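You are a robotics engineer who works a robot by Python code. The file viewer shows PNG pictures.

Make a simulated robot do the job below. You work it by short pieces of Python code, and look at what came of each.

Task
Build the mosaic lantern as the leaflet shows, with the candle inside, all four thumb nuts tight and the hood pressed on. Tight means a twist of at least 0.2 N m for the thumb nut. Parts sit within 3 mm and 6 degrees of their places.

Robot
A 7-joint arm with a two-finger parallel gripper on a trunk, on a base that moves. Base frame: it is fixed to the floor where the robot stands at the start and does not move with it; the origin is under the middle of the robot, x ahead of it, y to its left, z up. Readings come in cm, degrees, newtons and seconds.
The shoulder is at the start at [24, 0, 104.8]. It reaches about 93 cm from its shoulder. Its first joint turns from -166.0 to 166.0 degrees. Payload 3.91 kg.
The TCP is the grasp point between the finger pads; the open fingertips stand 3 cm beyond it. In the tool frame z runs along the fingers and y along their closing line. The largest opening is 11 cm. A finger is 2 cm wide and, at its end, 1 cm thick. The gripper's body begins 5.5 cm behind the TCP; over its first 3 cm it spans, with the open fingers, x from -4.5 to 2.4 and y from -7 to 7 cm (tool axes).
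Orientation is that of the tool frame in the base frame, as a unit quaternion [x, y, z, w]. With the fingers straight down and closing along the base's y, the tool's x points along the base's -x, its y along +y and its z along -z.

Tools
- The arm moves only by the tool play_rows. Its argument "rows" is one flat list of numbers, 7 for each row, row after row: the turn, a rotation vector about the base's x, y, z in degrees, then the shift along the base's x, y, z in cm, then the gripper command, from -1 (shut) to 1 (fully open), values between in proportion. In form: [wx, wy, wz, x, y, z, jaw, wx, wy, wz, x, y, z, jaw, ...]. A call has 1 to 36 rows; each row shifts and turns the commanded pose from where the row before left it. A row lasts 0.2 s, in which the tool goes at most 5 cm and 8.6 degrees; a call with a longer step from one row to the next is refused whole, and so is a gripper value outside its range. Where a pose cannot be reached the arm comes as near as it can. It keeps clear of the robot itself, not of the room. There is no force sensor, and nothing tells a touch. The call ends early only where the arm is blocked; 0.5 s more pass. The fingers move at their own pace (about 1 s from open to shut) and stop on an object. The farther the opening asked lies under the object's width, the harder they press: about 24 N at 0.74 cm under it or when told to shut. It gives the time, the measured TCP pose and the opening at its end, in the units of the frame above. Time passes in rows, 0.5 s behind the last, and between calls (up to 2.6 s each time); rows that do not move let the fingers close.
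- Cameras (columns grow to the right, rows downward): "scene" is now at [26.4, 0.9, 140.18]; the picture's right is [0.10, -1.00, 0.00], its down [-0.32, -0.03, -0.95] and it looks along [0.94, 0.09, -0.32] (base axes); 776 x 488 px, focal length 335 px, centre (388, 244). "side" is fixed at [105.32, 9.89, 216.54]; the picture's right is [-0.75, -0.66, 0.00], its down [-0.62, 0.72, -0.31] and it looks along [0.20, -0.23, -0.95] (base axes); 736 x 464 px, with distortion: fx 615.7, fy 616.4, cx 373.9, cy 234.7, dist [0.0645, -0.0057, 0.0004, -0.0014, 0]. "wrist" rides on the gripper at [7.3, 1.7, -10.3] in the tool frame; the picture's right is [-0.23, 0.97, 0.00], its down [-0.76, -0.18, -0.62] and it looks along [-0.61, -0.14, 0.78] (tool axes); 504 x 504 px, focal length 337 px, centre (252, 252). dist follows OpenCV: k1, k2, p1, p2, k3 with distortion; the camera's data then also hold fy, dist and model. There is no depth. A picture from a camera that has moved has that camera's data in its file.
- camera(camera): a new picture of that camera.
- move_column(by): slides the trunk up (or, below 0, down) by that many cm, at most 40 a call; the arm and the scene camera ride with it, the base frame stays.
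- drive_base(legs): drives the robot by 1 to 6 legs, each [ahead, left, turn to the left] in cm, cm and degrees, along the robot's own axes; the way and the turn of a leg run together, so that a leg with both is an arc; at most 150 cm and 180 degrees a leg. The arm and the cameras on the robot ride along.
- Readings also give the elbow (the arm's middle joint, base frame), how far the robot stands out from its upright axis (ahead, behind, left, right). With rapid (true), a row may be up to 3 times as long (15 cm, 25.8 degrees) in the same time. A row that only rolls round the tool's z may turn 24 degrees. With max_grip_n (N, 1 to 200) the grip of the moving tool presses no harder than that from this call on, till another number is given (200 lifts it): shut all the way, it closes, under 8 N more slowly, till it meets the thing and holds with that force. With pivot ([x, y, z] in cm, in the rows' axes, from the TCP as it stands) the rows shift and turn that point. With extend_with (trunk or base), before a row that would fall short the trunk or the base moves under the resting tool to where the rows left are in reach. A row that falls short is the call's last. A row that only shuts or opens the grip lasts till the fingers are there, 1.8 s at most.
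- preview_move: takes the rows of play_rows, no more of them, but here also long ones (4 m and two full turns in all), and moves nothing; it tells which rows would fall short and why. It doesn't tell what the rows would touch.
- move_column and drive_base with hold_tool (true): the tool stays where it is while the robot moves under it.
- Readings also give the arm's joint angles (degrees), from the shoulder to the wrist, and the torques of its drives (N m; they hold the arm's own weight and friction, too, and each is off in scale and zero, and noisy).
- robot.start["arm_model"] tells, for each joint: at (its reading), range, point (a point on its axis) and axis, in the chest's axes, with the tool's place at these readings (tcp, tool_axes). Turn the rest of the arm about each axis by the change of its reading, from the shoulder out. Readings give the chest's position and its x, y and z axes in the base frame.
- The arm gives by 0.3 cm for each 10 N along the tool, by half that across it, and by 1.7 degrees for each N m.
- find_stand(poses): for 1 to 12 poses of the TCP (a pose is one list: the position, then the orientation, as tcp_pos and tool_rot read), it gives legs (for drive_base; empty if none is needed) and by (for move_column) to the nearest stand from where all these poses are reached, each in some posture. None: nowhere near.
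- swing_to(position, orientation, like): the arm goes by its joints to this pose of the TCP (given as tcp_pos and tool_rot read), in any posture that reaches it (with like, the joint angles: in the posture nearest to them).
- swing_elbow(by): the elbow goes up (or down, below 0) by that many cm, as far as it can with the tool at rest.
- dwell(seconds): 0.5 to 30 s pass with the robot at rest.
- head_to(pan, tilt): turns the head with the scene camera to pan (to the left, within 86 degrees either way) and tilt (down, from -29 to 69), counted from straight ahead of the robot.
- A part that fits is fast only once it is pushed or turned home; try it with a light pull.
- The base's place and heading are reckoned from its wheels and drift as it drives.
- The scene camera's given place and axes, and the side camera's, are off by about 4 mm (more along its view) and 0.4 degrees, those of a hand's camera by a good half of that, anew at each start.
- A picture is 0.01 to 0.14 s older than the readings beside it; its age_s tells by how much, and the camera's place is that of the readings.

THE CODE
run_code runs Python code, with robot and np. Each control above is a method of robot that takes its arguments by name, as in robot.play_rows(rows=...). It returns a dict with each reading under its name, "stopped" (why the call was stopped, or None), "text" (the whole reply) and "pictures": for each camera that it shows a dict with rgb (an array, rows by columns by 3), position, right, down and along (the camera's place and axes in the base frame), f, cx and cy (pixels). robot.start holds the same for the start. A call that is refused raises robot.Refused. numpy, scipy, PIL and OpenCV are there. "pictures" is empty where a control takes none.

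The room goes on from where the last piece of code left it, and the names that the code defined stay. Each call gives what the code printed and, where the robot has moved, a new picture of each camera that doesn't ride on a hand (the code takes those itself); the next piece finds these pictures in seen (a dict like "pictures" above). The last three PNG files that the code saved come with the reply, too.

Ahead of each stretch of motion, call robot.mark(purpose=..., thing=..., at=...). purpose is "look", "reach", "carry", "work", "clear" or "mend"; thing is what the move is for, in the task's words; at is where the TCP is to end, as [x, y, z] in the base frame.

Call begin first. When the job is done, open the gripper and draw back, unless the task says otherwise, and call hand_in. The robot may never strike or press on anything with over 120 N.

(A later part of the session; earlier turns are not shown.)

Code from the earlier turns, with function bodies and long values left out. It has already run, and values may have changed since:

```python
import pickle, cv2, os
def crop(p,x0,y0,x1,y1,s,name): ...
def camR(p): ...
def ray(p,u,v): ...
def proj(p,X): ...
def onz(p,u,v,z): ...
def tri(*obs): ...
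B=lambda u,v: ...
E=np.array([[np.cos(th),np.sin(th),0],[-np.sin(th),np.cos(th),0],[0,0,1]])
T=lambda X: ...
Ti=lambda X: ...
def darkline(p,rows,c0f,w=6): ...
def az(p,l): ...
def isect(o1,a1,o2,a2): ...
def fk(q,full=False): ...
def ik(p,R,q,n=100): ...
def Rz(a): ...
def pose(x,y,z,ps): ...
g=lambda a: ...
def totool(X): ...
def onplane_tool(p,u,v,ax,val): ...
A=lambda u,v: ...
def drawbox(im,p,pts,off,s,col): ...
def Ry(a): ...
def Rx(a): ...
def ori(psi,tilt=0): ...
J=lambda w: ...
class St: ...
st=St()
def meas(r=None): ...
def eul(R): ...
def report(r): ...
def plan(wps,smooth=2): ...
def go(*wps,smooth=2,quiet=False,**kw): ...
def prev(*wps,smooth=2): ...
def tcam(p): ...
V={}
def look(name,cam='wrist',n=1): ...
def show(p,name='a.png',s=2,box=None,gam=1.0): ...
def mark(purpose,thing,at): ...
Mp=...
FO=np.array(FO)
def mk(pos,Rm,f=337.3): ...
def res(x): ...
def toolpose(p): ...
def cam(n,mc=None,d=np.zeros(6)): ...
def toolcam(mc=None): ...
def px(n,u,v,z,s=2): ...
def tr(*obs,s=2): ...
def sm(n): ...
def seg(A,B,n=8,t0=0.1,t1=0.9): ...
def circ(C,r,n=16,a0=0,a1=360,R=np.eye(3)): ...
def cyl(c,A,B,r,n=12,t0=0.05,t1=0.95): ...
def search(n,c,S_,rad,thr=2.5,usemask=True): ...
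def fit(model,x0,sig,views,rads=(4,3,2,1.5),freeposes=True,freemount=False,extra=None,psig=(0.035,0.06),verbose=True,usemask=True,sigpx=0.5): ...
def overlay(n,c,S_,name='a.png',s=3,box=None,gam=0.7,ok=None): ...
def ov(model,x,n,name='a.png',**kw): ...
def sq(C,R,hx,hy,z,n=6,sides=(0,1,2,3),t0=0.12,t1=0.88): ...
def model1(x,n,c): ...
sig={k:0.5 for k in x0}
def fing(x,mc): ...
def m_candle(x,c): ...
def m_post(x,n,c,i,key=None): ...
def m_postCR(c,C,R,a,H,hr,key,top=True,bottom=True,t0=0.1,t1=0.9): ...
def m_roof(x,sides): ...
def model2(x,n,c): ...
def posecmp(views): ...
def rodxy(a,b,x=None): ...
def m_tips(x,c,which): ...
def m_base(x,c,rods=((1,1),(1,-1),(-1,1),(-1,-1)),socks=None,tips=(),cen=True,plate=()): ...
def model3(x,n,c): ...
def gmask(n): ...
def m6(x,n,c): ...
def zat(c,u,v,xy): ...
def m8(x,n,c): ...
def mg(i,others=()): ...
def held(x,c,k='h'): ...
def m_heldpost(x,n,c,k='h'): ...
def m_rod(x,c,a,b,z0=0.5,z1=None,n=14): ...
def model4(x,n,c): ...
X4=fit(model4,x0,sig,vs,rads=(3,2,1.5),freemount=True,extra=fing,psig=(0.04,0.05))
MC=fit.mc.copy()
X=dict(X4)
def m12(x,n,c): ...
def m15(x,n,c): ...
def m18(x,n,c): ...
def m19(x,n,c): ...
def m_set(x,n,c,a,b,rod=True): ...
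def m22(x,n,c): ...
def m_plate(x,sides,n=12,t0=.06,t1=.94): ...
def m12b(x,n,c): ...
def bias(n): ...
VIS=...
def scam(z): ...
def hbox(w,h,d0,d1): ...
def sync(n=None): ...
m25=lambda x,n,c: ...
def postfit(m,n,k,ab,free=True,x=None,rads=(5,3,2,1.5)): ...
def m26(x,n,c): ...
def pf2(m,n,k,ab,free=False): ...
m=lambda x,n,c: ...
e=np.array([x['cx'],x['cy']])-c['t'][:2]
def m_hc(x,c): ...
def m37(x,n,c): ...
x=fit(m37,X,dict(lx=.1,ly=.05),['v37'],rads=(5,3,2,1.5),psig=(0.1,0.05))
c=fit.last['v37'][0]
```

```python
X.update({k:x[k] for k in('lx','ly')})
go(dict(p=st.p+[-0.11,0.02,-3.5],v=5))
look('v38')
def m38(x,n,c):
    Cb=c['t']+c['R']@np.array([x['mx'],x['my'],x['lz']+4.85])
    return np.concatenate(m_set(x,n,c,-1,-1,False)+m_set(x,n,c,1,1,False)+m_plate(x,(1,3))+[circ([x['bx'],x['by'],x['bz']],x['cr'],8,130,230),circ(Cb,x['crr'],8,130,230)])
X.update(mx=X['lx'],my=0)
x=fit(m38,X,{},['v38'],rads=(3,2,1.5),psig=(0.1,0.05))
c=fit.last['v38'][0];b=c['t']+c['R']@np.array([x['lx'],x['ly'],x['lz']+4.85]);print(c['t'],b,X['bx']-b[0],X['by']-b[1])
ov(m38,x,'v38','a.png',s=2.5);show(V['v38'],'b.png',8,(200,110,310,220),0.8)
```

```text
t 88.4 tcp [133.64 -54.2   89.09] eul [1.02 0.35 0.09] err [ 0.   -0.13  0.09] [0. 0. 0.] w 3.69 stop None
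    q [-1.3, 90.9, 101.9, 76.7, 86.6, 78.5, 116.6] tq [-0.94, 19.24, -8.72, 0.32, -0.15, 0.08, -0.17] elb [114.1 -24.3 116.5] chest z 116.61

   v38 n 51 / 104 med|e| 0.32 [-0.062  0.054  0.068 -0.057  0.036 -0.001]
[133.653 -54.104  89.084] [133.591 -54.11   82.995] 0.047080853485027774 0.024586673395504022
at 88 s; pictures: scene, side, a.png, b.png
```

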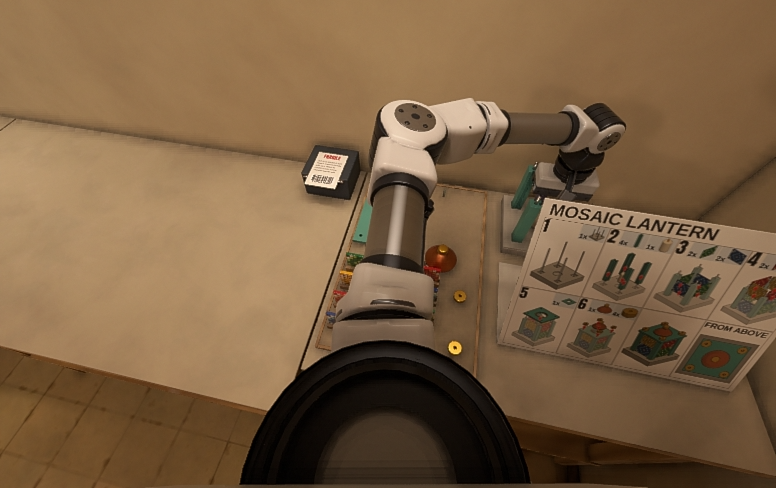

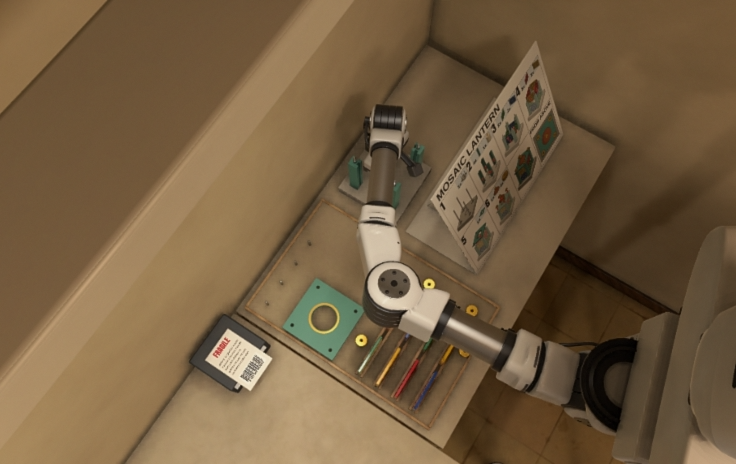

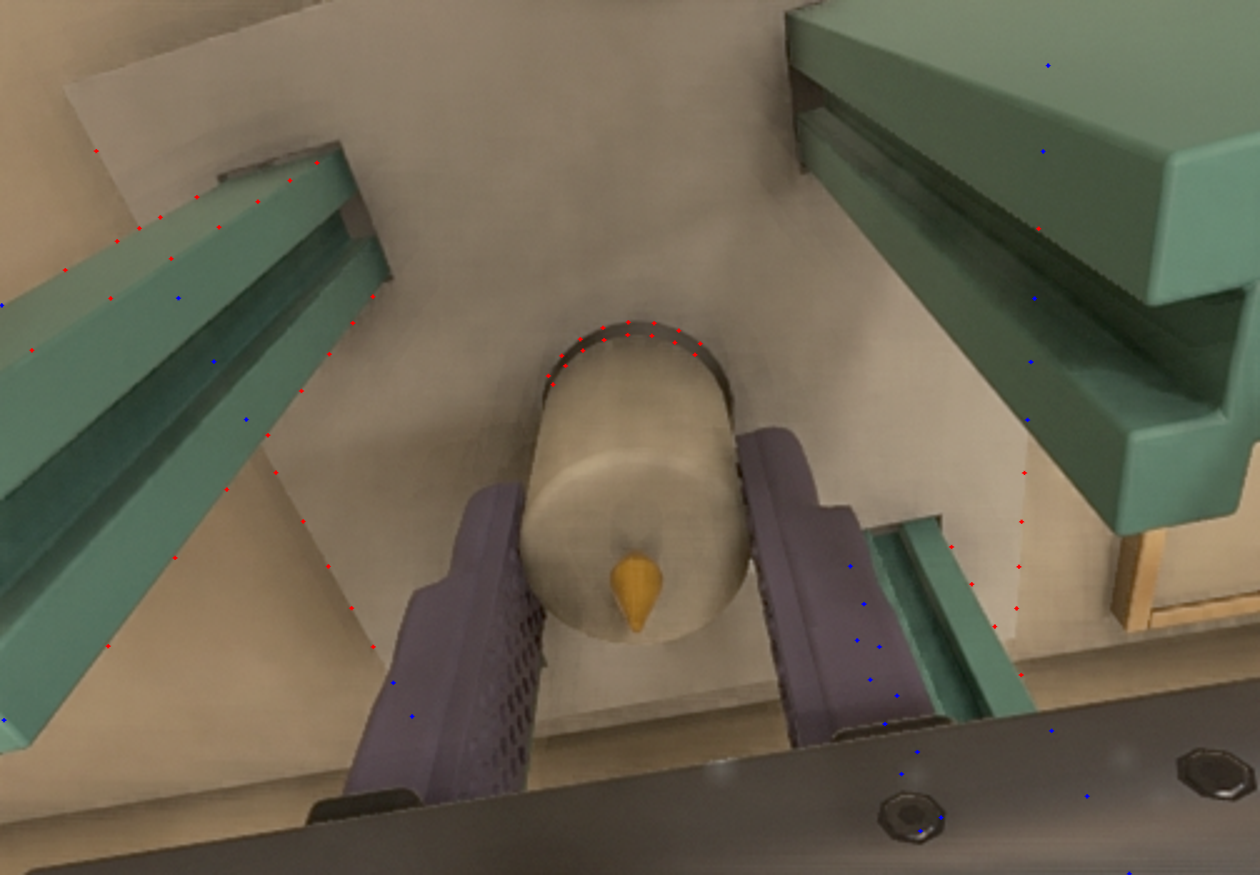

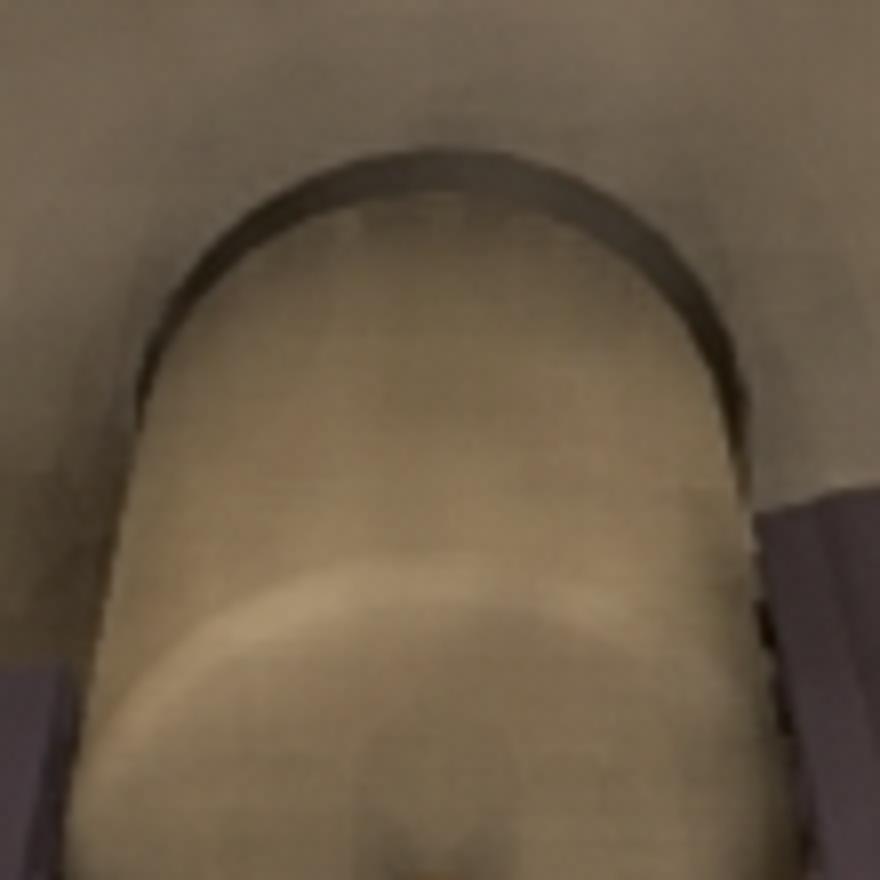

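```python
go(dict(p=st.p+[0.05,0.02,-0.8],v=1.5),smooth=1)
look('v39')
go(dict(jaw=J(5.2),hold=0.4),smooth=1)
look('v40')
show(V['v39'],'a.png',4,(130,90,380,290),0.8);show(V['v40'],'b.png',4,(130,90,380,290),0.8)
print(tr(('v0',76,489),('v1',199,108)),tr(('v0',76,484),('v1',199,102)))
for nm,uvs in dict(blue1=[(178,281),(338,279)],yel1=[(0,286),(132,284)],green2=[(11,361),(160,360)],red2=[(202,359),(351,357)],blue3=[(46,428),(186,427)],yel3=[(224,425),(364,424)],red4=[(75,486),(200,485)],green4=[(298,483),(372,481)]).items():
    print(nm,[px('v0',u,v,86.6)[:2].round(2) for u,v in uvs])
print([px('v1',u,v,86.6)[:2].round(2) for u,v in[(199,109),(399,50),(463,31)]])
show(V['v0'],'c.png',6,(0,100,200,260),0.8)
```

```text
t 89.4 tcp [133.75 -54.21  88.41] eul [1.02 0.35 0.09] err [ 0.06 -0.17  0.21] [0. 0. 0.] w 3.69 stop None
    q [-1.2, 90.4, 102.3, 76.7, 87.0, 78.0, 116.5] tq [-1.34, 19.48, -8.53, 0.38, -0.12, 0.04, -0.22] elb [114.1 -24.4 116.2] chest z 116.61
t 90.4 tcp [133.75 -54.19  88.41] eul [1.02 0.35 0.09] err [ 0.07 -0.15  0.21] [0. 0. 0.] w 5.18 stop None
    q [-1.2, 90.4, 102.3, 76.7, 87.0, 78.0, 116.5] tq [-0.81, 18.95, -8.59, 0.01, -0.16, 0.16, -0.17] elb [114.1 -24.4 116.2] chest z 116.61
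(array([113.983, -32.94 ,  86.591]), [0.07, 0.07]) (array([113.792, -32.98 ,  86.3  ]), [0.04, 0.04])
blue1 [array([100.2 , -21.84]), array([100.17, -13.28])]
yel1 [array([100.38, -31.46]), array([100.34, -24.35])]
green2 [array([104.76, -32.9 ]), array([104.77, -24.29])]
red2 [array([104.73, -21.85]), array([104.68, -13.27])]
blue3 [array([109.27, -32.82]), array([109.28, -24.15])]
yel3 [array([109.16, -21.77]), array([109.16, -13.14])]
red4 [array([113.74, -32.83]), array([113.73, -24.57])]
green4 [array([113.63, -18.09]), array([113.51, -13.21])]
[array([113.99, -33.02]), array([113.94, -24.45]), array([113.92, -21.87])]
at 90 s; pictures: scene, side, a.png, b.png, c.png
```

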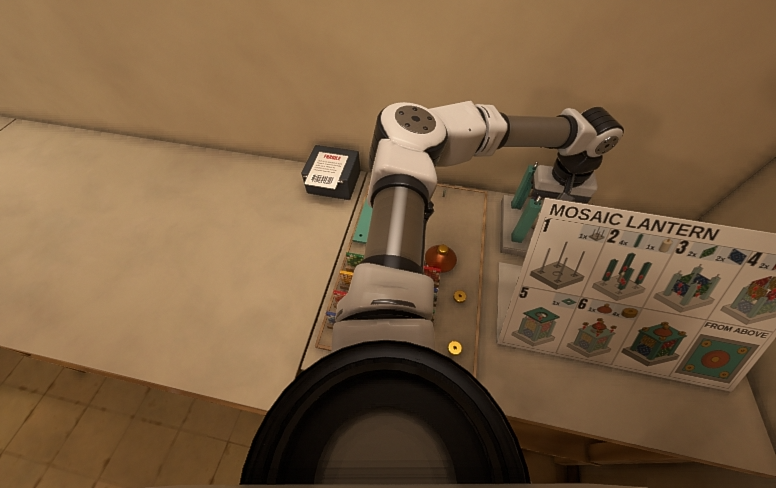

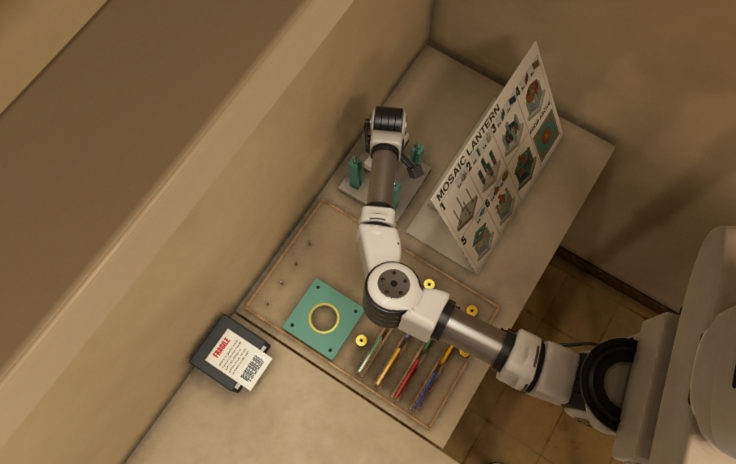

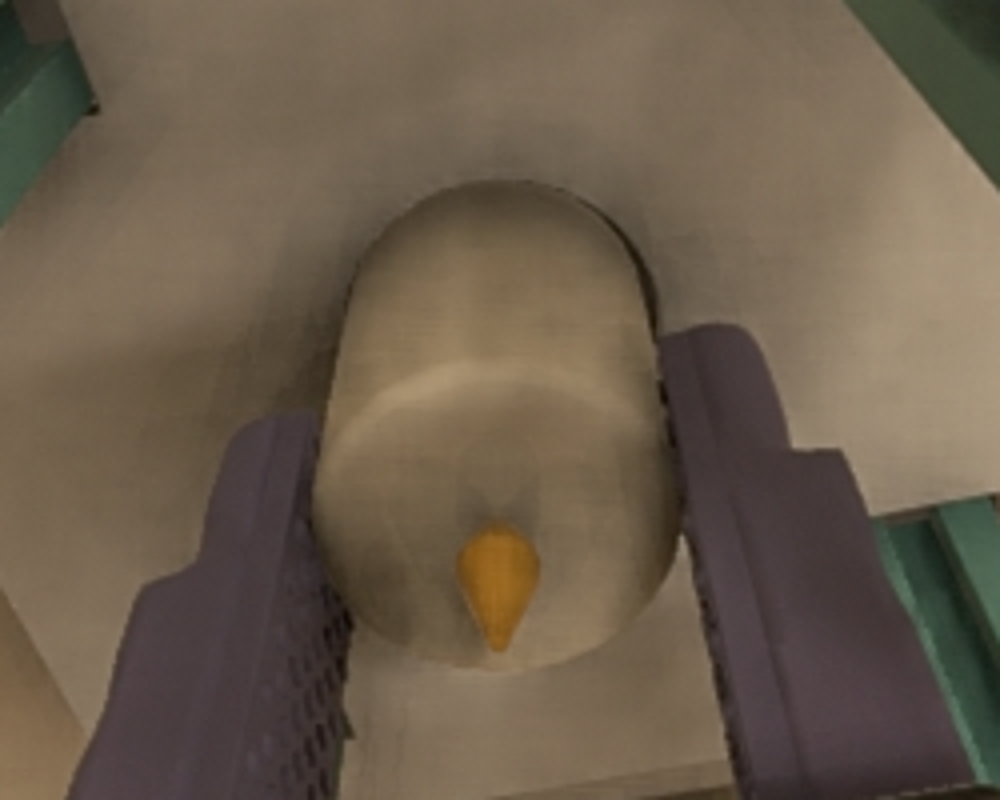

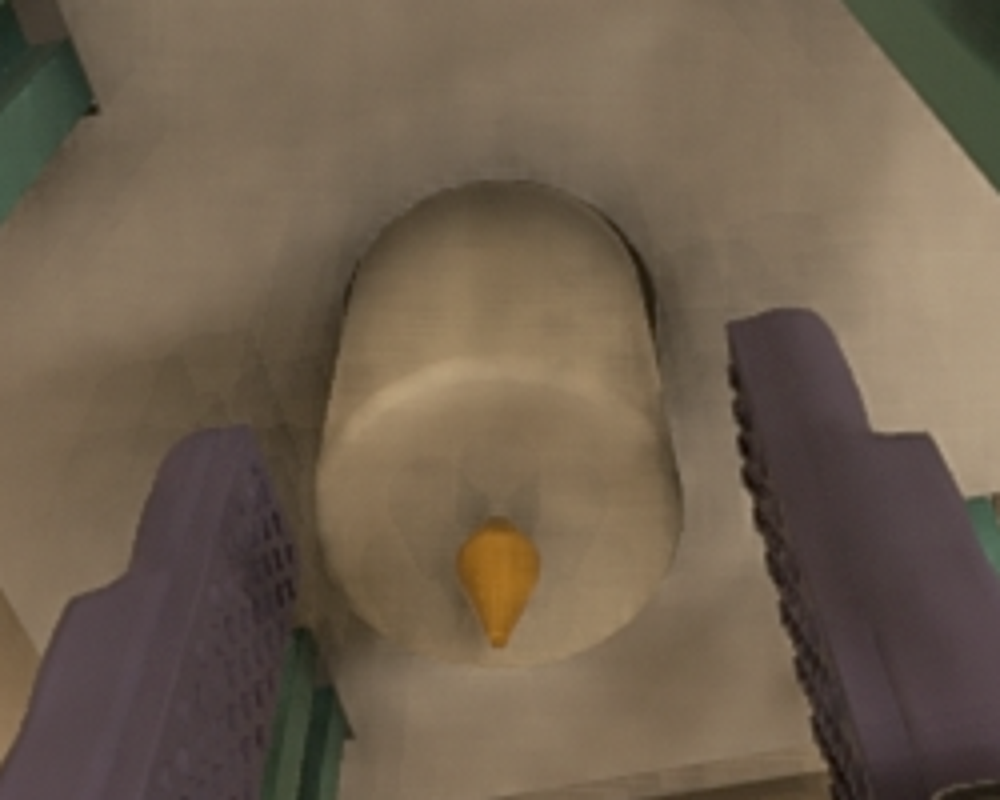

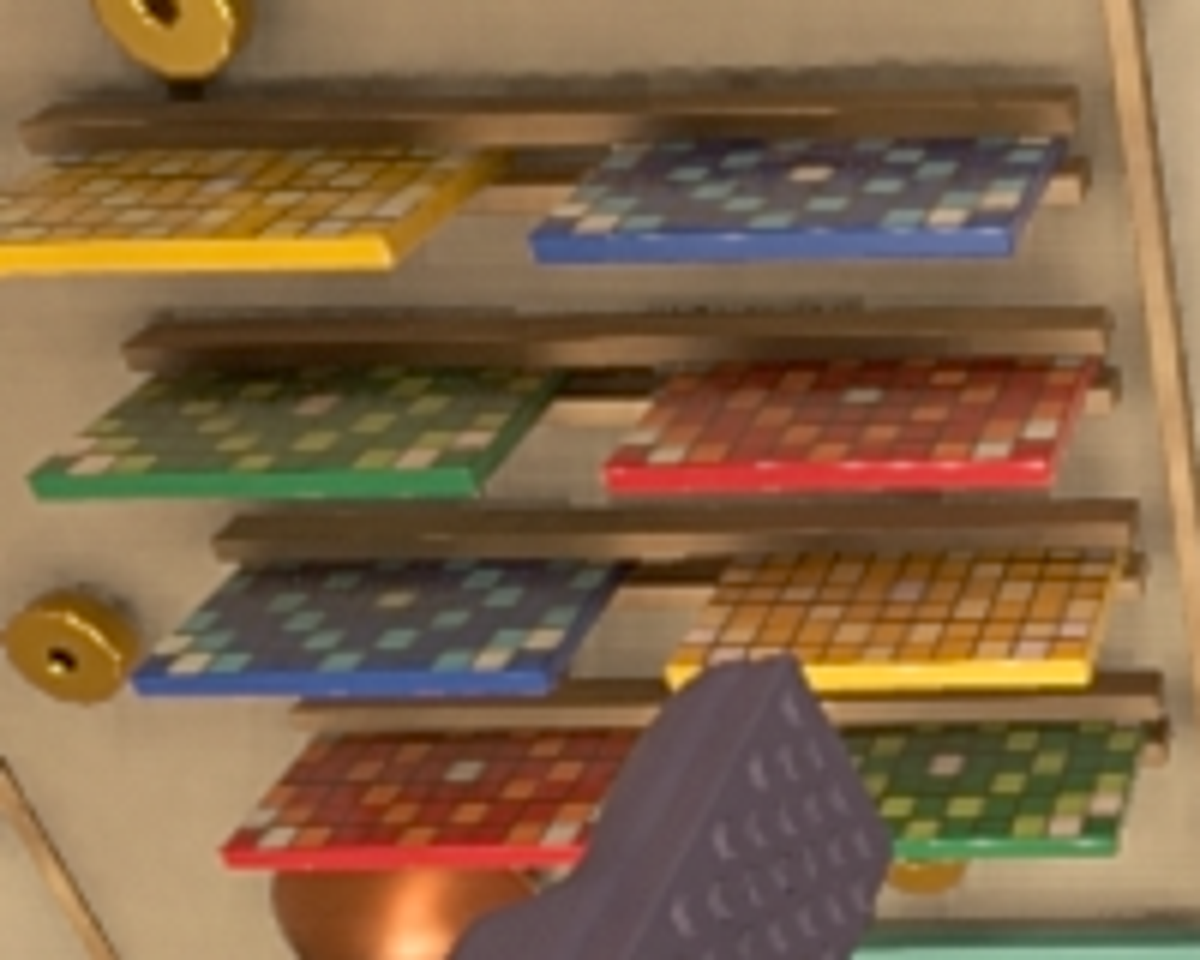

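```python
sync()
mark('reach','green panel',[113.85,-18.5,88.2])
go(dict(p=[st.p[0],st.p[1],102.5],v=12),dict(p=[131,-42,103.5],R=ori(15),v=18),dict(p=[113.85,-18.5,95.5],R=ori(90.7),jaw=J(2.6),v=18))
look('v41')
r=robot.drive_base(legs=[[-4.05,2.73,-27.9]],hold_tool=True);st.r=r;print(r['text']);sync()
print(T([*r['robot x, y, heading'][:2],0]),st.p,eul(st.R))
look('v42')
show(V['v41'],'a.png',2.5,(0,0,504,350),0.7);show(V['v42'],'b.png',2.5,(0,0,504,350),0.7)
```

```text
t 94.8 tcp [113.84 -18.29  95.26] eul [90.83 -0.32  0.03] err [-0.01  0.21 -0.24] [-0.32  0.02  0.13] w 2.56 stop None
    q [-68.4, 106.2, 99.4, 129.0, 82.5, 72.4, 43.9] tq [-0.08, 11.68, -7.69, -0.38, -0.17, 0.15, -0.2] elb [ 87.1   3.7 126.3] chest z 116.53
clock: 99.4
tcp_pos: [115.51, -2.03, 95.25]
tool_rot: [0.759, -0.651, 0.003, 0.003]
grip_width: 2.56
joint angles: [-98.1, 106.2, 101.9, 114.9, 79.4, 72.5, 60.4]
joint torques: [-0.43, 14.27, -8.28, -1.22, -0.21, 0.02, -0.2]
elbow: [81.98, 7.08, 125.92]
trunk travel left (down, up): [-68.0, 0.2]
robot x, y, heading: [55.12, -24.53, -7.5]
stands out: [63.0, 34.0, 41.5, 34.0]
chest position: [69.22, -26.27, 116.54]
chest axes: [[0.9919, -0.1271, -0.0002], [0.1271, 0.9919, 0.0], [0.0002, -0.0001, 1.0]]
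head pan, tilt: [0.0, 55.9]
[ 50.889 -32.408   0.   ] [113.941 -19.081  95.25 ] [90.26  -0.485  0.037]
at 99 s; pictures: scene, side, a.png, b.png
```

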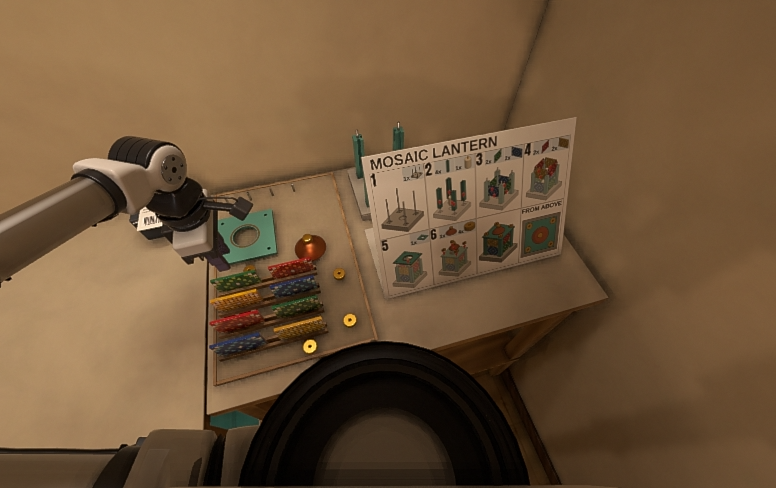

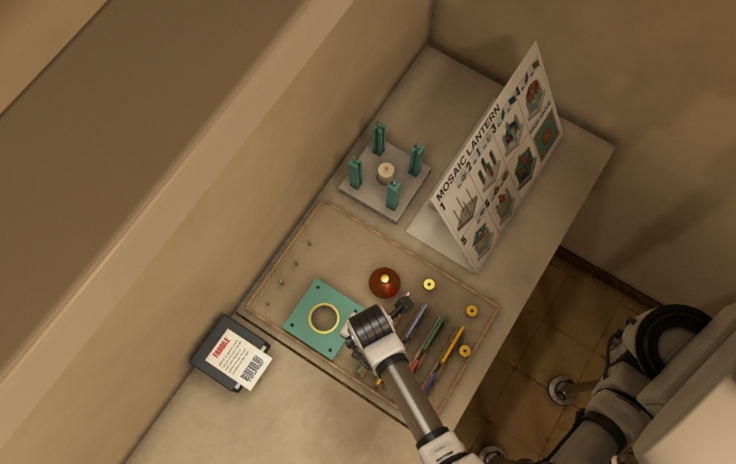

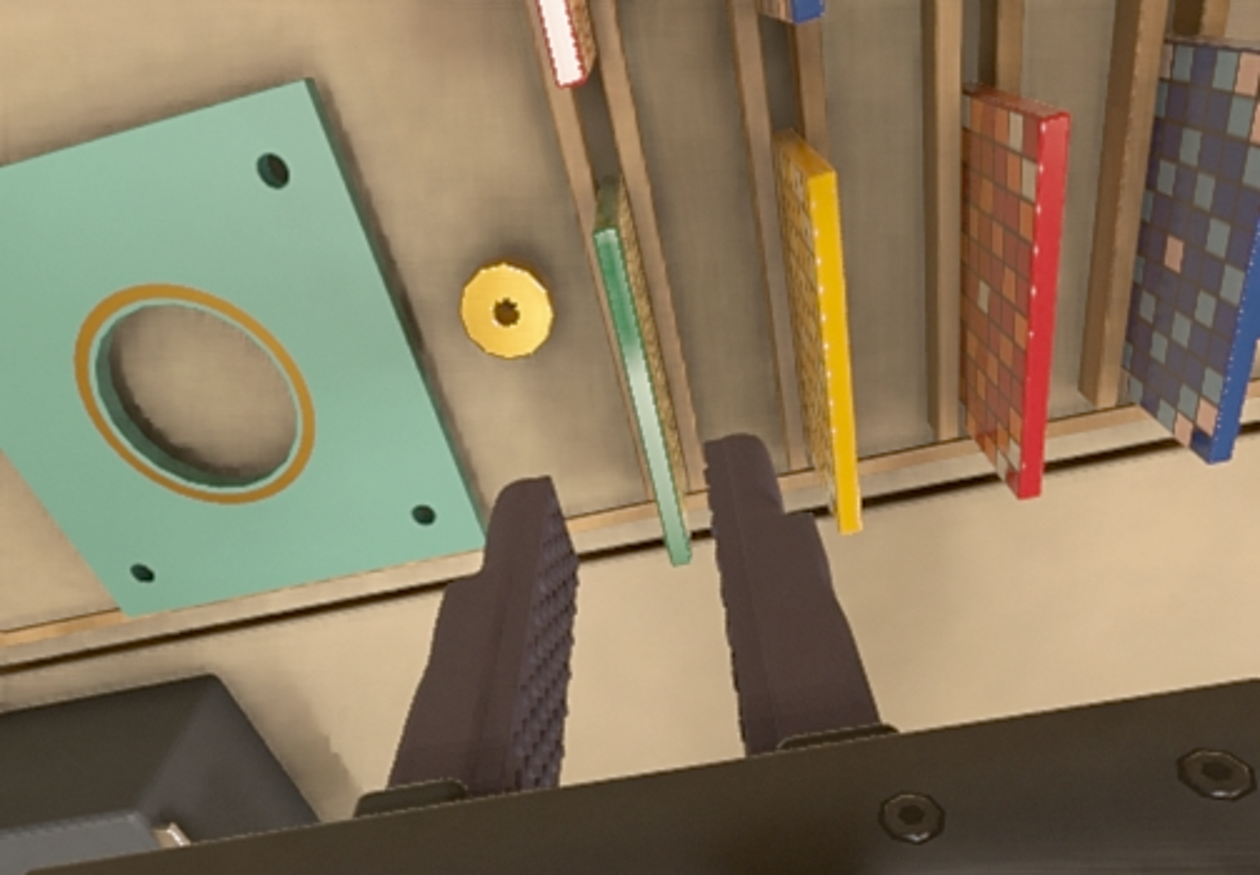

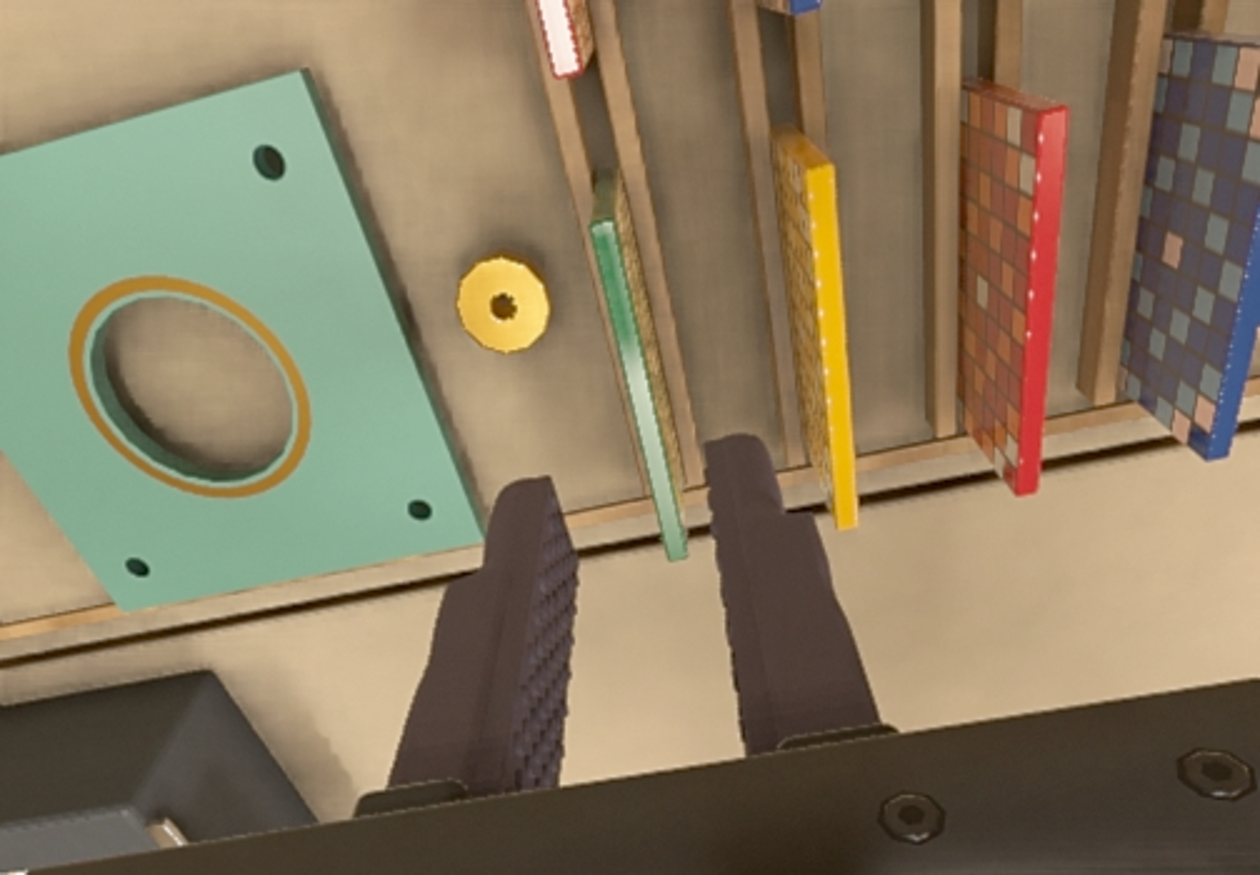

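```python
def m_roofc(x,sides,t0=.12,t1=.88):
    R=Rz(x['ra']);C=np.array([x['rx'],x['ry'],x['rz']]);o=[sq(C,R,x['rs'],x['rs'],0,10,sides=sides,t0=t0,t1=t1)]
    for a in(-1,1):
        for b in(-1,1): o.append(circ(C+R@[a*x['pitch'],b*x['pitch'],0],x['rhr'],8))
    return o
mr=lambda x,n,c:np.concatenate(m_roofc(x,(1,3)))
x=fit(mr,X,{},['v41'],rads=(6,4,2,1.5),psig=(0.15,0.05));posecmp(['v41']);c41=fit.last['v41'][0];b41=c41['t']-cam('v41')['t']
p42=toolpose(V['v42']);V['v42']['pose']=(c41['t']+[0,0.15,0],Rz(eul(c41['R'])[0]-eul(p42[1])[0])@p42[1])
x=fit(mr,X,{},['v42'],rads=(6,4,2,1.5),psig=(0.15,0.15));c42=fit.last['v42'][0];print(c42['t'],eul(c42['R']),p42[0],eul(p42[1]),b41)
ov(mr,x,'v42','a.png',s=2.5)
for nm,uvs in dict(green4=[(591,222),(613,218),(668,561),(689,558)],yel3=[(806,168),(833,164),(836,529),(857,526)],red2=[(1038,108),(1068,104),(1015,495),(1038,492)]).items():
    print(nm,[onz(c42,u/2.5,v/2.5,86.55)[:2].round(2) for u,v in uvs])
```

```text
v41 n 39 / 52 med|e| 0.15 [ 0.219 -0.337 -0.013 -0.009  0.001 -0.   ]
v41 fit [113.99 -18.55  95.21] reply-fit [-0.15  0.26  0.05] [ 0.05 -0.06  0.06] pic-fit [-0.29  0.41 -0.02] [-0.03  0.06 -0.06] cmd-fit [-0.14  0.05  0.29] [ 0.38 -0.08 -0.08]

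   v42 n 40 / 52 med|e| 0.15 [-0.049  0.027  0.028  0.011  0.008  0.184]
[113.936 -18.37   95.239] [90.961 -0.423  0.07 ] [113.924 -18.935  95.227] [90.315 -0.433  0.062] [ 0.219 -0.337 -0.013]
green4 [array([114.15, -21.93]), array([113.68, -21.91]), array([114.12, -13.4 ]), array([113.56, -13.38])]
yel3 [array([109.72, -21.99]), array([109.19, -21.95]), array([109.68, -13.46]), array([109.14, -13.44])]
red2 [array([105.3 , -22.08]), array([104.74, -22.03]), array([105.2 , -13.52]), array([104.64, -13.49])]
at 99 s; pictures: a.png
```

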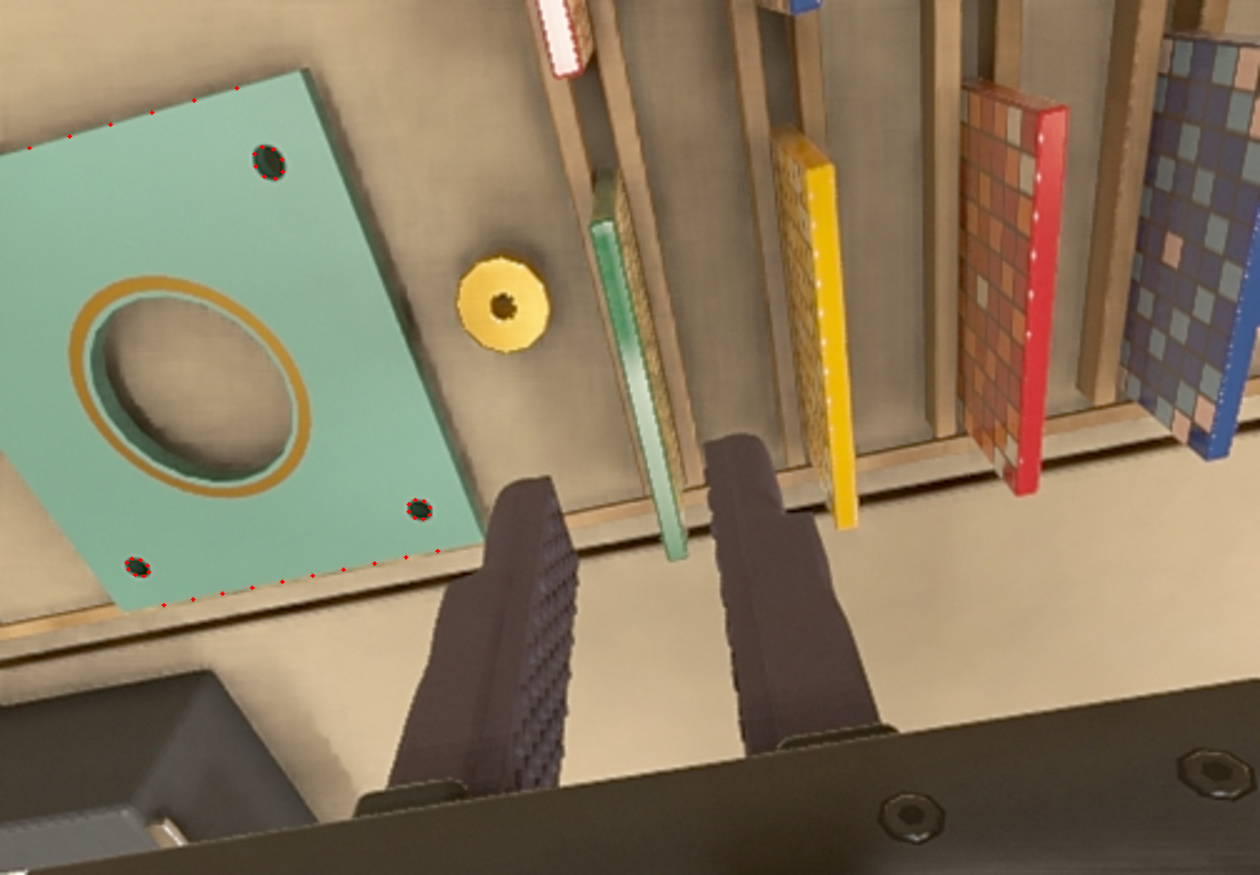

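```python
def model5(x,n,c):
    if n in('v13','v14','v12'): return np.concatenate([m12(x,n,c)]+m_plate(x,(3,)))
    if n=='v17': return mg(1,(3,))(x,n,c)
    if n=='v41': return mr(x,n,c)
    if n=='v16': return np.concatenate(m_base(x,c,rods=((-1,-1),(-1,1)))+m_plate(x,(3,)))
    return model4(x,n,c)
def fing2(x,mc): return (proj(toolcam(mc),np.c_[FO[:,0]*x['fw']+x['fx'],FO[:,1]+x['fy'],[x['fz']]*len(FO)])-FO[:,2:]).ravel()/0.7
x0=dict(X4);x0.update(bs=7.97,fx=0.2,fy=0,fz=2.95);sig5=dict(sig);sig5.update(bs=.1,fx=.3,fy=.15,fz=0.05,rt=0,rtr=0)
MCold=MC.copy();MC=MC+[0.2,0,0,0,0,0]
for k in x0:
    if k in('px1','px2','px3','px4','rx','bx','cx'): x0[k]-=0.2
x0['hx']+=.2;x0['ix']+=.2
vs=['v0','v1','v2','v3','v4','v5','v7','v9','v10','v11','v12','v13','v14','v16','v17','v41']
X5=fit(model5,x0,sig5,vs,rads=(4,2,1.5),freemount=True,extra=fing2,psig=(0.05,0.05))
MC=fit.mc.copy();print(Mp+MC[:3])
```

```text
pz=93.006(0.058)  ph=12.503(0.022)  a=1.082(0.002)  hr=0.355(0.002)  ra=0.670(0.073)  rx=126.630(0.031)  ry=-18.927(0.029)  rz=82.012(0.066)  rs=6.579(0.009)  rhr=0.354(0.006)  pitch=4.999(0.005)  bx=133.520(0.024)  by=-54.039(0.024)  bz=82.512(0.061)  byaw=0.806(0.049)  hs=1.182(0.003)  rh=14.228(0.035)  rr=0.288(0.002)  cr=2.041(0.004)  px1=139.064(0.033)  py1=-14.802(0.030)  pa1=0.704(0.145)  px2=139.123(0.031)  py2=-20.290(0.026)  pa2=0.678(0.175)  px3=139.189(0.029)  py3=-25.782(0.024)  pa3=0.375(0.138)  px4=139.255(0.028)  py4=-31.270(0.024)  pa4=0.254(0.337)  fw=0.904(0.011)  fz=2.943(0.047)  cx=138.322(0.023)  cy=-37.770(0.022)  cz=85.339(0.062)  crr=1.878(0.004)  hx=0.161(0.041)  hy=0.002(0.024)  hz=-0.669(0.066)  ha=-0.079(0.050)  hb=0.092(0.114)  hc=0.225(0.244)  ix=0.339(0.037)  iy=0.008(0.024)  iz=-0.723(0.063)  ia=0.071(0.046)  ib=0.017(0.092)  ic=0.133(0.212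)  bs=7.995(0.010)  fx=0.323(0.032)  fy=0.033(0.025)
mount [ 0.191 -0.076  0.276 -0.01   0.182 -0.006] [0.028 0.026 0.054 0.021 0.024 0.043]
   v0 n 30 / 42 med|e| 0.22 [ 0.021  0.015  0.021  0.001 -0.026  0.016]
   v1 n 285 / 434 med|e| 0.10 [ 0.    -0.015  0.036  0.005  0.015 -0.04 ]
   v2 n 294 / 465 med|e| 0.12 [ 0.064 -0.038  0.022 -0.009  0.02   0.044]
   v3 n 178 / 396 med|e| 0.12 [-0.013  0.03  -0.005 -0.017  0.008 -0.   ]
   v4 n 131 / 168 med|e| 0.14 [ 0.036  0.073  0.017  0.033  0.013 -0.011]
   v5 n 168 / 197 med|e| 0.16 [-0.088 -0.054  0.003 -0.017  0.026 -0.037]
   v7 n 140 / 169 med|e| 0.11 [-0.037 -0.056  0.043 -0.016  0.002 -0.003]
   v9 n 89 / 100 med|e| 0.11 [ 0.013  0.033  0.015  0.02  -0.018 -0.005]
   v10 n 136 / 144 med|e| 0.13 [ 0.012 -0.036  0.048  0.044 -0.013 -0.026]
   v11 n 132 / 144 med|e| 0.13 [-0.021 -0.002 -0.077  0.011 -0.001  0.032]
   v12 n 181 / 196 med|e| 0.09 [ 0.028  0.064 -0.027  0.012 -0.01  -0.009]
   v13 n 182 / 196 med|e| 0.12 [-0.049  0.038 -0.074  0.012 -0.02   0.026]
   v14 n 183 / 196 med|e| 0.10 [ 0.02   0.027 -0.059  0.002 -0.038  0.005]
   v16 n 79 / 116 med|e| 0.16 [ 0.037 -0.097  0.078 -0.001  0.013 -0.   ]
   v17 n 78 / 96 med|e| 0.11 [ 0.012  0.065 -0.032 -0.005 -0.013  0.017]
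   v41 n 39 / 52 med|e| 0.13 [-0.032 -0.048 -0.008 -0.008  0.01  -0.007]
[  7.682   1.638 -10.118]
at 99 s; pictures: none, as the robot has not moved
```

```python
Xold=X;X=dict(X5);X.update(bx=133.42,by=-54.14,byaw=1.3,ptop=94.65,rh=14.28);FC=np.array([0.32,0.03,0])
def gmask(n):
    p=V[n]
    if 'mask' not in p:
        m=np.zeros((504,504),np.uint8);c=toolcam();h=p['w']/2
        cv2.fillPoly(m,[np.array([[0,346],[504,267],[504,504],[0,504]])],1)
        for sg in(-1,1):
            for z0,z1,t in((2.95,0.3,1.0),(0.6,-5.5,1.5)):
                pts=np.array([(x,sg*(h+y),z) for x in(-1.0,1.0) for y in(0.1,t) for z in(z0,z1)])+FC
                cv2.fillConvexPoly(m,cv2.convexHull(proj(c,pts).round().astype(np.int32)),1)
        p['mask']=cv2.dilate(m,np.ones((3,3),np.uint8))
    return p['mask']
c41=fit.last['v41'][0]
V['v42']['pose']=(c41['t']+[-0.05,0.18,0],Rz(90.96-eul(p42[1])[0])@p42[1])
x=fit(mr,X,{},['v42'],rads=(4,2,1.5),psig=(0.15,0.15));c42=fit.last['v42'][0]
dy=eul(c42['R'])[0]-eul(p42[1])[0];D=Rz(dy);t0=c42['t']-D@p42[0];t0[2]=0;E=D@E;print(dy,t0)
T=lambda X_:E@np.array(X_,float)+t0
Ti=lambda X_:E.T@(np.array(X_,float)-t0)
def tcam(p):
    q=dict(p);q['position']=T(p['position'])
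    for k in ('right','down','along'): q[k]=E@p[k]
    return q
sync();print(st.p,eul(st.R),c42['t'],eul(c42['R']))
V['v42']['pose']=(c42['t'],c42['R'])
# panel model: top centre (x,y), yaw, lean; half width pw, half thickness pt, height pH
X.update(pw=4.28,pt=0.27,pH=6.0,qz=86.5)
def m_panel(c,C,R,x,key,top=True,bottom=False,ends=True):
    """R: columns normal, width, up"""
    C=np.array(C);w,t,H=x['pw'],x['pt'],x['pH'];o=[]
    if key not in VIS:
        oc=R.T@(c['position']-C);VIS[key]=(np.sign(oc[0]),np.sign(oc[1]),abs(oc[1])>w+0.5)
    sn,sw,endvis=VIS[key];P=lambda a,b,z:C+R@np.array([a*t,b*w,z])
    if top:
        o+=[seg(P(a,-1,0),P(a,1,0),14,.04,.96) for a in(-1,1)]+[seg(P(-1,b,0),P(1,b,0),2,.35,.65) for b in(-1,1)]
    if ends:
        z1=-H if bottom else -H*0.7
        o.append(seg(P(sn,sw,0),P(sn,sw,z1),6))
        if endvis:o.append(seg(P(-sn,sw,0),P(-sn,sw,z1),6))
    if bottom:
        o.append(seg(P(sn,-1,-H),P(sn,1,-H),10,.05,.95))
        if endvis:o.append(seg(P(-1,sw,-H),P(1,sw,-H),3,.3,.7))
    return o
def m_rack(x,n,c,k):
    return m_panel(c,[x[k+'x'],x[k+'y'],x['qz']],Rz(x[k+'a'])@Ry(x[k+'l']),x,(n,k))
for r_,xx in zip((1,2,3,4),(100.2,104.7,109.15,113.6)):
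    for s_,yy,dx in(('L',-17.65,0),('R',-28.65,0.12)): X.update({'q%d%sx'%(r_,s_):xx+dx,'q%d%sy'%(r_,s_):yy,'q%d%sa'%(r_,s_):0.6,'q%d%sl'%(r_,s_):0})
def mp(x,n,c): return np.concatenate(sum([m_rack(x,n,c,k) for k in {'v41':('q4L','q3L','q2L'),'v42':('q4L','q3L','q2L'),'v0':('q1L','q2L','q2R','q3R','q3L','q1R'),'v1':('q4R',)}[n]],[])+(m_roofc(x,(1,3)) if n in('v41','v42') else m_roofc(x,(2,))))
sg={k:(1.0 if k[-1] in 'al' else 0.3) for k in X if k[0]=='q' and len(k)==4};sg.update(qz=.3,pw=.1,pt=.05)
x=fit(mp,X,sg,['v0','v1','v41','v42'],rads=(4,3,2,1.5),psig=(0.04,0.04));X.update(x)
ov(mp,x,'v42','a.png',s=2.5);ov(mp,x,'v0','b.png',s=6,box=(0,100,200,260))
```

```text
v42 n 40 / 52 med|e| 0.11 [-0.017 -0.016  0.027  0.021 -0.021  0.044]
0.6890471791402177 [-0.476 -0.531  0.   ]
[113.687 -18.241  95.25 ] [90.949 -0.485  0.037] [113.668 -18.095  95.243] [91.004 -0.413  0.041]
pw=4.256(0.008)  pt=0.277(0.002)  qz=86.424(0.030)  q1Lx=100.120(0.020)  q1Ly=-17.720(0.030)  q1La=0.551(0.265)  q1Ll=0.235(0.756)  q1Rx=100.209(0.024)  q1Ry=-28.943(0.062)  q1Ra=0.158(0.364)  q1Rl=0.433(0.716)  q2Lx=104.636(0.015)  q2Ly=-17.684(0.016)  q2La=0.484(0.100)  q2Ll=0.076(0.444)  q2Rx=104.705(0.022)  q2Ry=-28.844(0.040)  q2Ra=0.229(0.290)  q2Rl=0.478(0.679)  q3Lx=109.112(0.012)  q3Ly=-17.671(0.016)  q3La=0.791(0.099)  q3Ll=-1.537(0.316)  q3Rx=109.191(0.024)  q3Ry=-28.776(0.040)  q3Ra=0.281(0.334)  q3Rl=0.545(0.746)  q4Lx=113.586(0.013)  q4Ly=-17.563(0.019)  q4La=1.216(0.128)  q4Ll=-0.045(0.283)  q4Rx=113.769(0.020)  q4Ry=-28.732(0.030)  q4Ra=1.729(0.211)  q4Rl=0.422(0.543)
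   v0 n 272 / 306 med|e| 0.21 [ 0.02   0.007  0.014  0.003 -0.026  0.013]
   v1 n 73 / 86 med|e| 0.18 [-0.003 -0.006  0.014 -0.005  0.    -0.005]
   v41 n 169 / 184 med|e| 0.22 [-0.034 -0.044 -0.008 -0.011  0.01  -0.015]
   v42 n 168 / 184 med|e| 0.21 [ 0.007 -0.001 -0.003  0.001  0.003  0.007]
at 99 s; pictures: a.png, b.png
```

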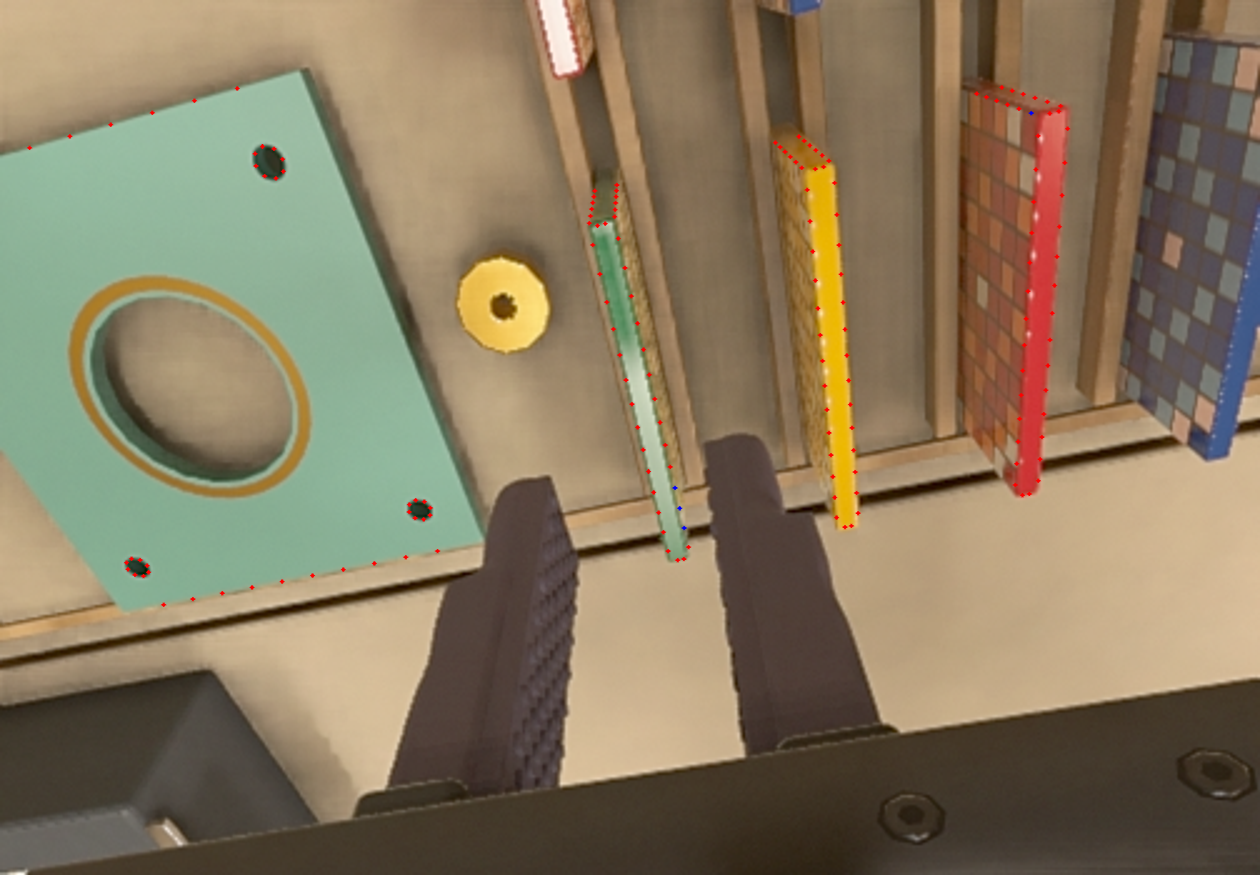

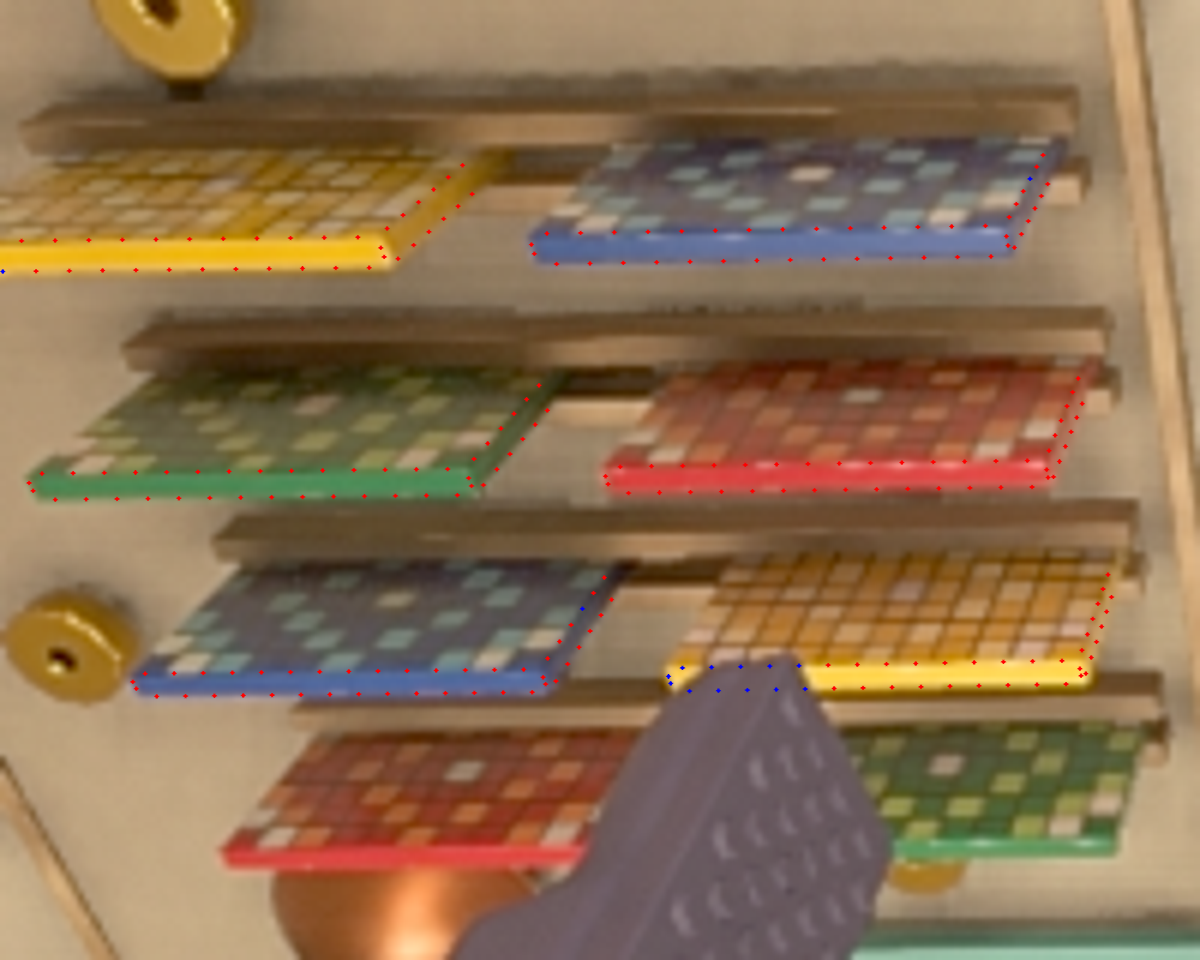

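```python
def rackpose(k,off=1.0):
    a=X[k+'a'];R=ori(90+np.clip(a,0.3,1.0));C=np.array([X[k+'x'],X[k+'y'],X['qz']])
    return C+R@np.array([off,-FC[1],0])+[0,0,1.65],R
def panel_at(k,n,extra=()):
    """refit the panel in the rack against the present picture; returns its offset in the tool frame"""
    m=lambda x,n,c:np.concatenate(m_rack(x,n,c,k))
    x=fit(m,X,{k+'x':.3,k+'y':.3,k+'a':.5,k+'l':.5},[n],rads=(8,5,3,2,1.5),psig=(0.01,0.01));c=fit.last[n][0]
    e=c['R'].T@(np.array([x[k+'x'],x[k+'y'],x['qz']])-c['t']);print('panel in tool',e)
    ov(m,x,n,'a.png',s=2.5);return e,fit.last[n][1][2].mean(),x
sync('v42');p,R=rackpose('q4L')
go(dict(p=p+[0,0,3],R=R,v=10),dict(p=p,jaw=J(2.0),v=6))
look('v43');e,q,x=panel_at('q4L','v43')
```

```text
t 102.0 tcp [113.87 -18.75  88.26] eul [91.11  0.16 -0.01] err [ 0.24 -0.19  0.19] [ 0.16 -0.01  0.11] w 1.99 stop None
    q [-95.0, 101.1, 109.8, 114.1, 87.6, 67.6, 57.1] tq [-1.03, 14.31, -8.3, -0.27, -0.19, 0.11, -0.2] elb [ 83.5  -4.2 122.1] chest z 116.54
q4Lx=113.674(0.011)  q4Ly=-17.633(0.019)  q4La=0.566(0.103)  q4Ll=-0.096(0.272)
   v43 n 38 / 44 med|e| 0.26 [-0.  0. -0. -0.  0.  0.]
panel in tool [-1.014  0.105  1.815]
at 102 s; pictures: scene, side, a.png
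```

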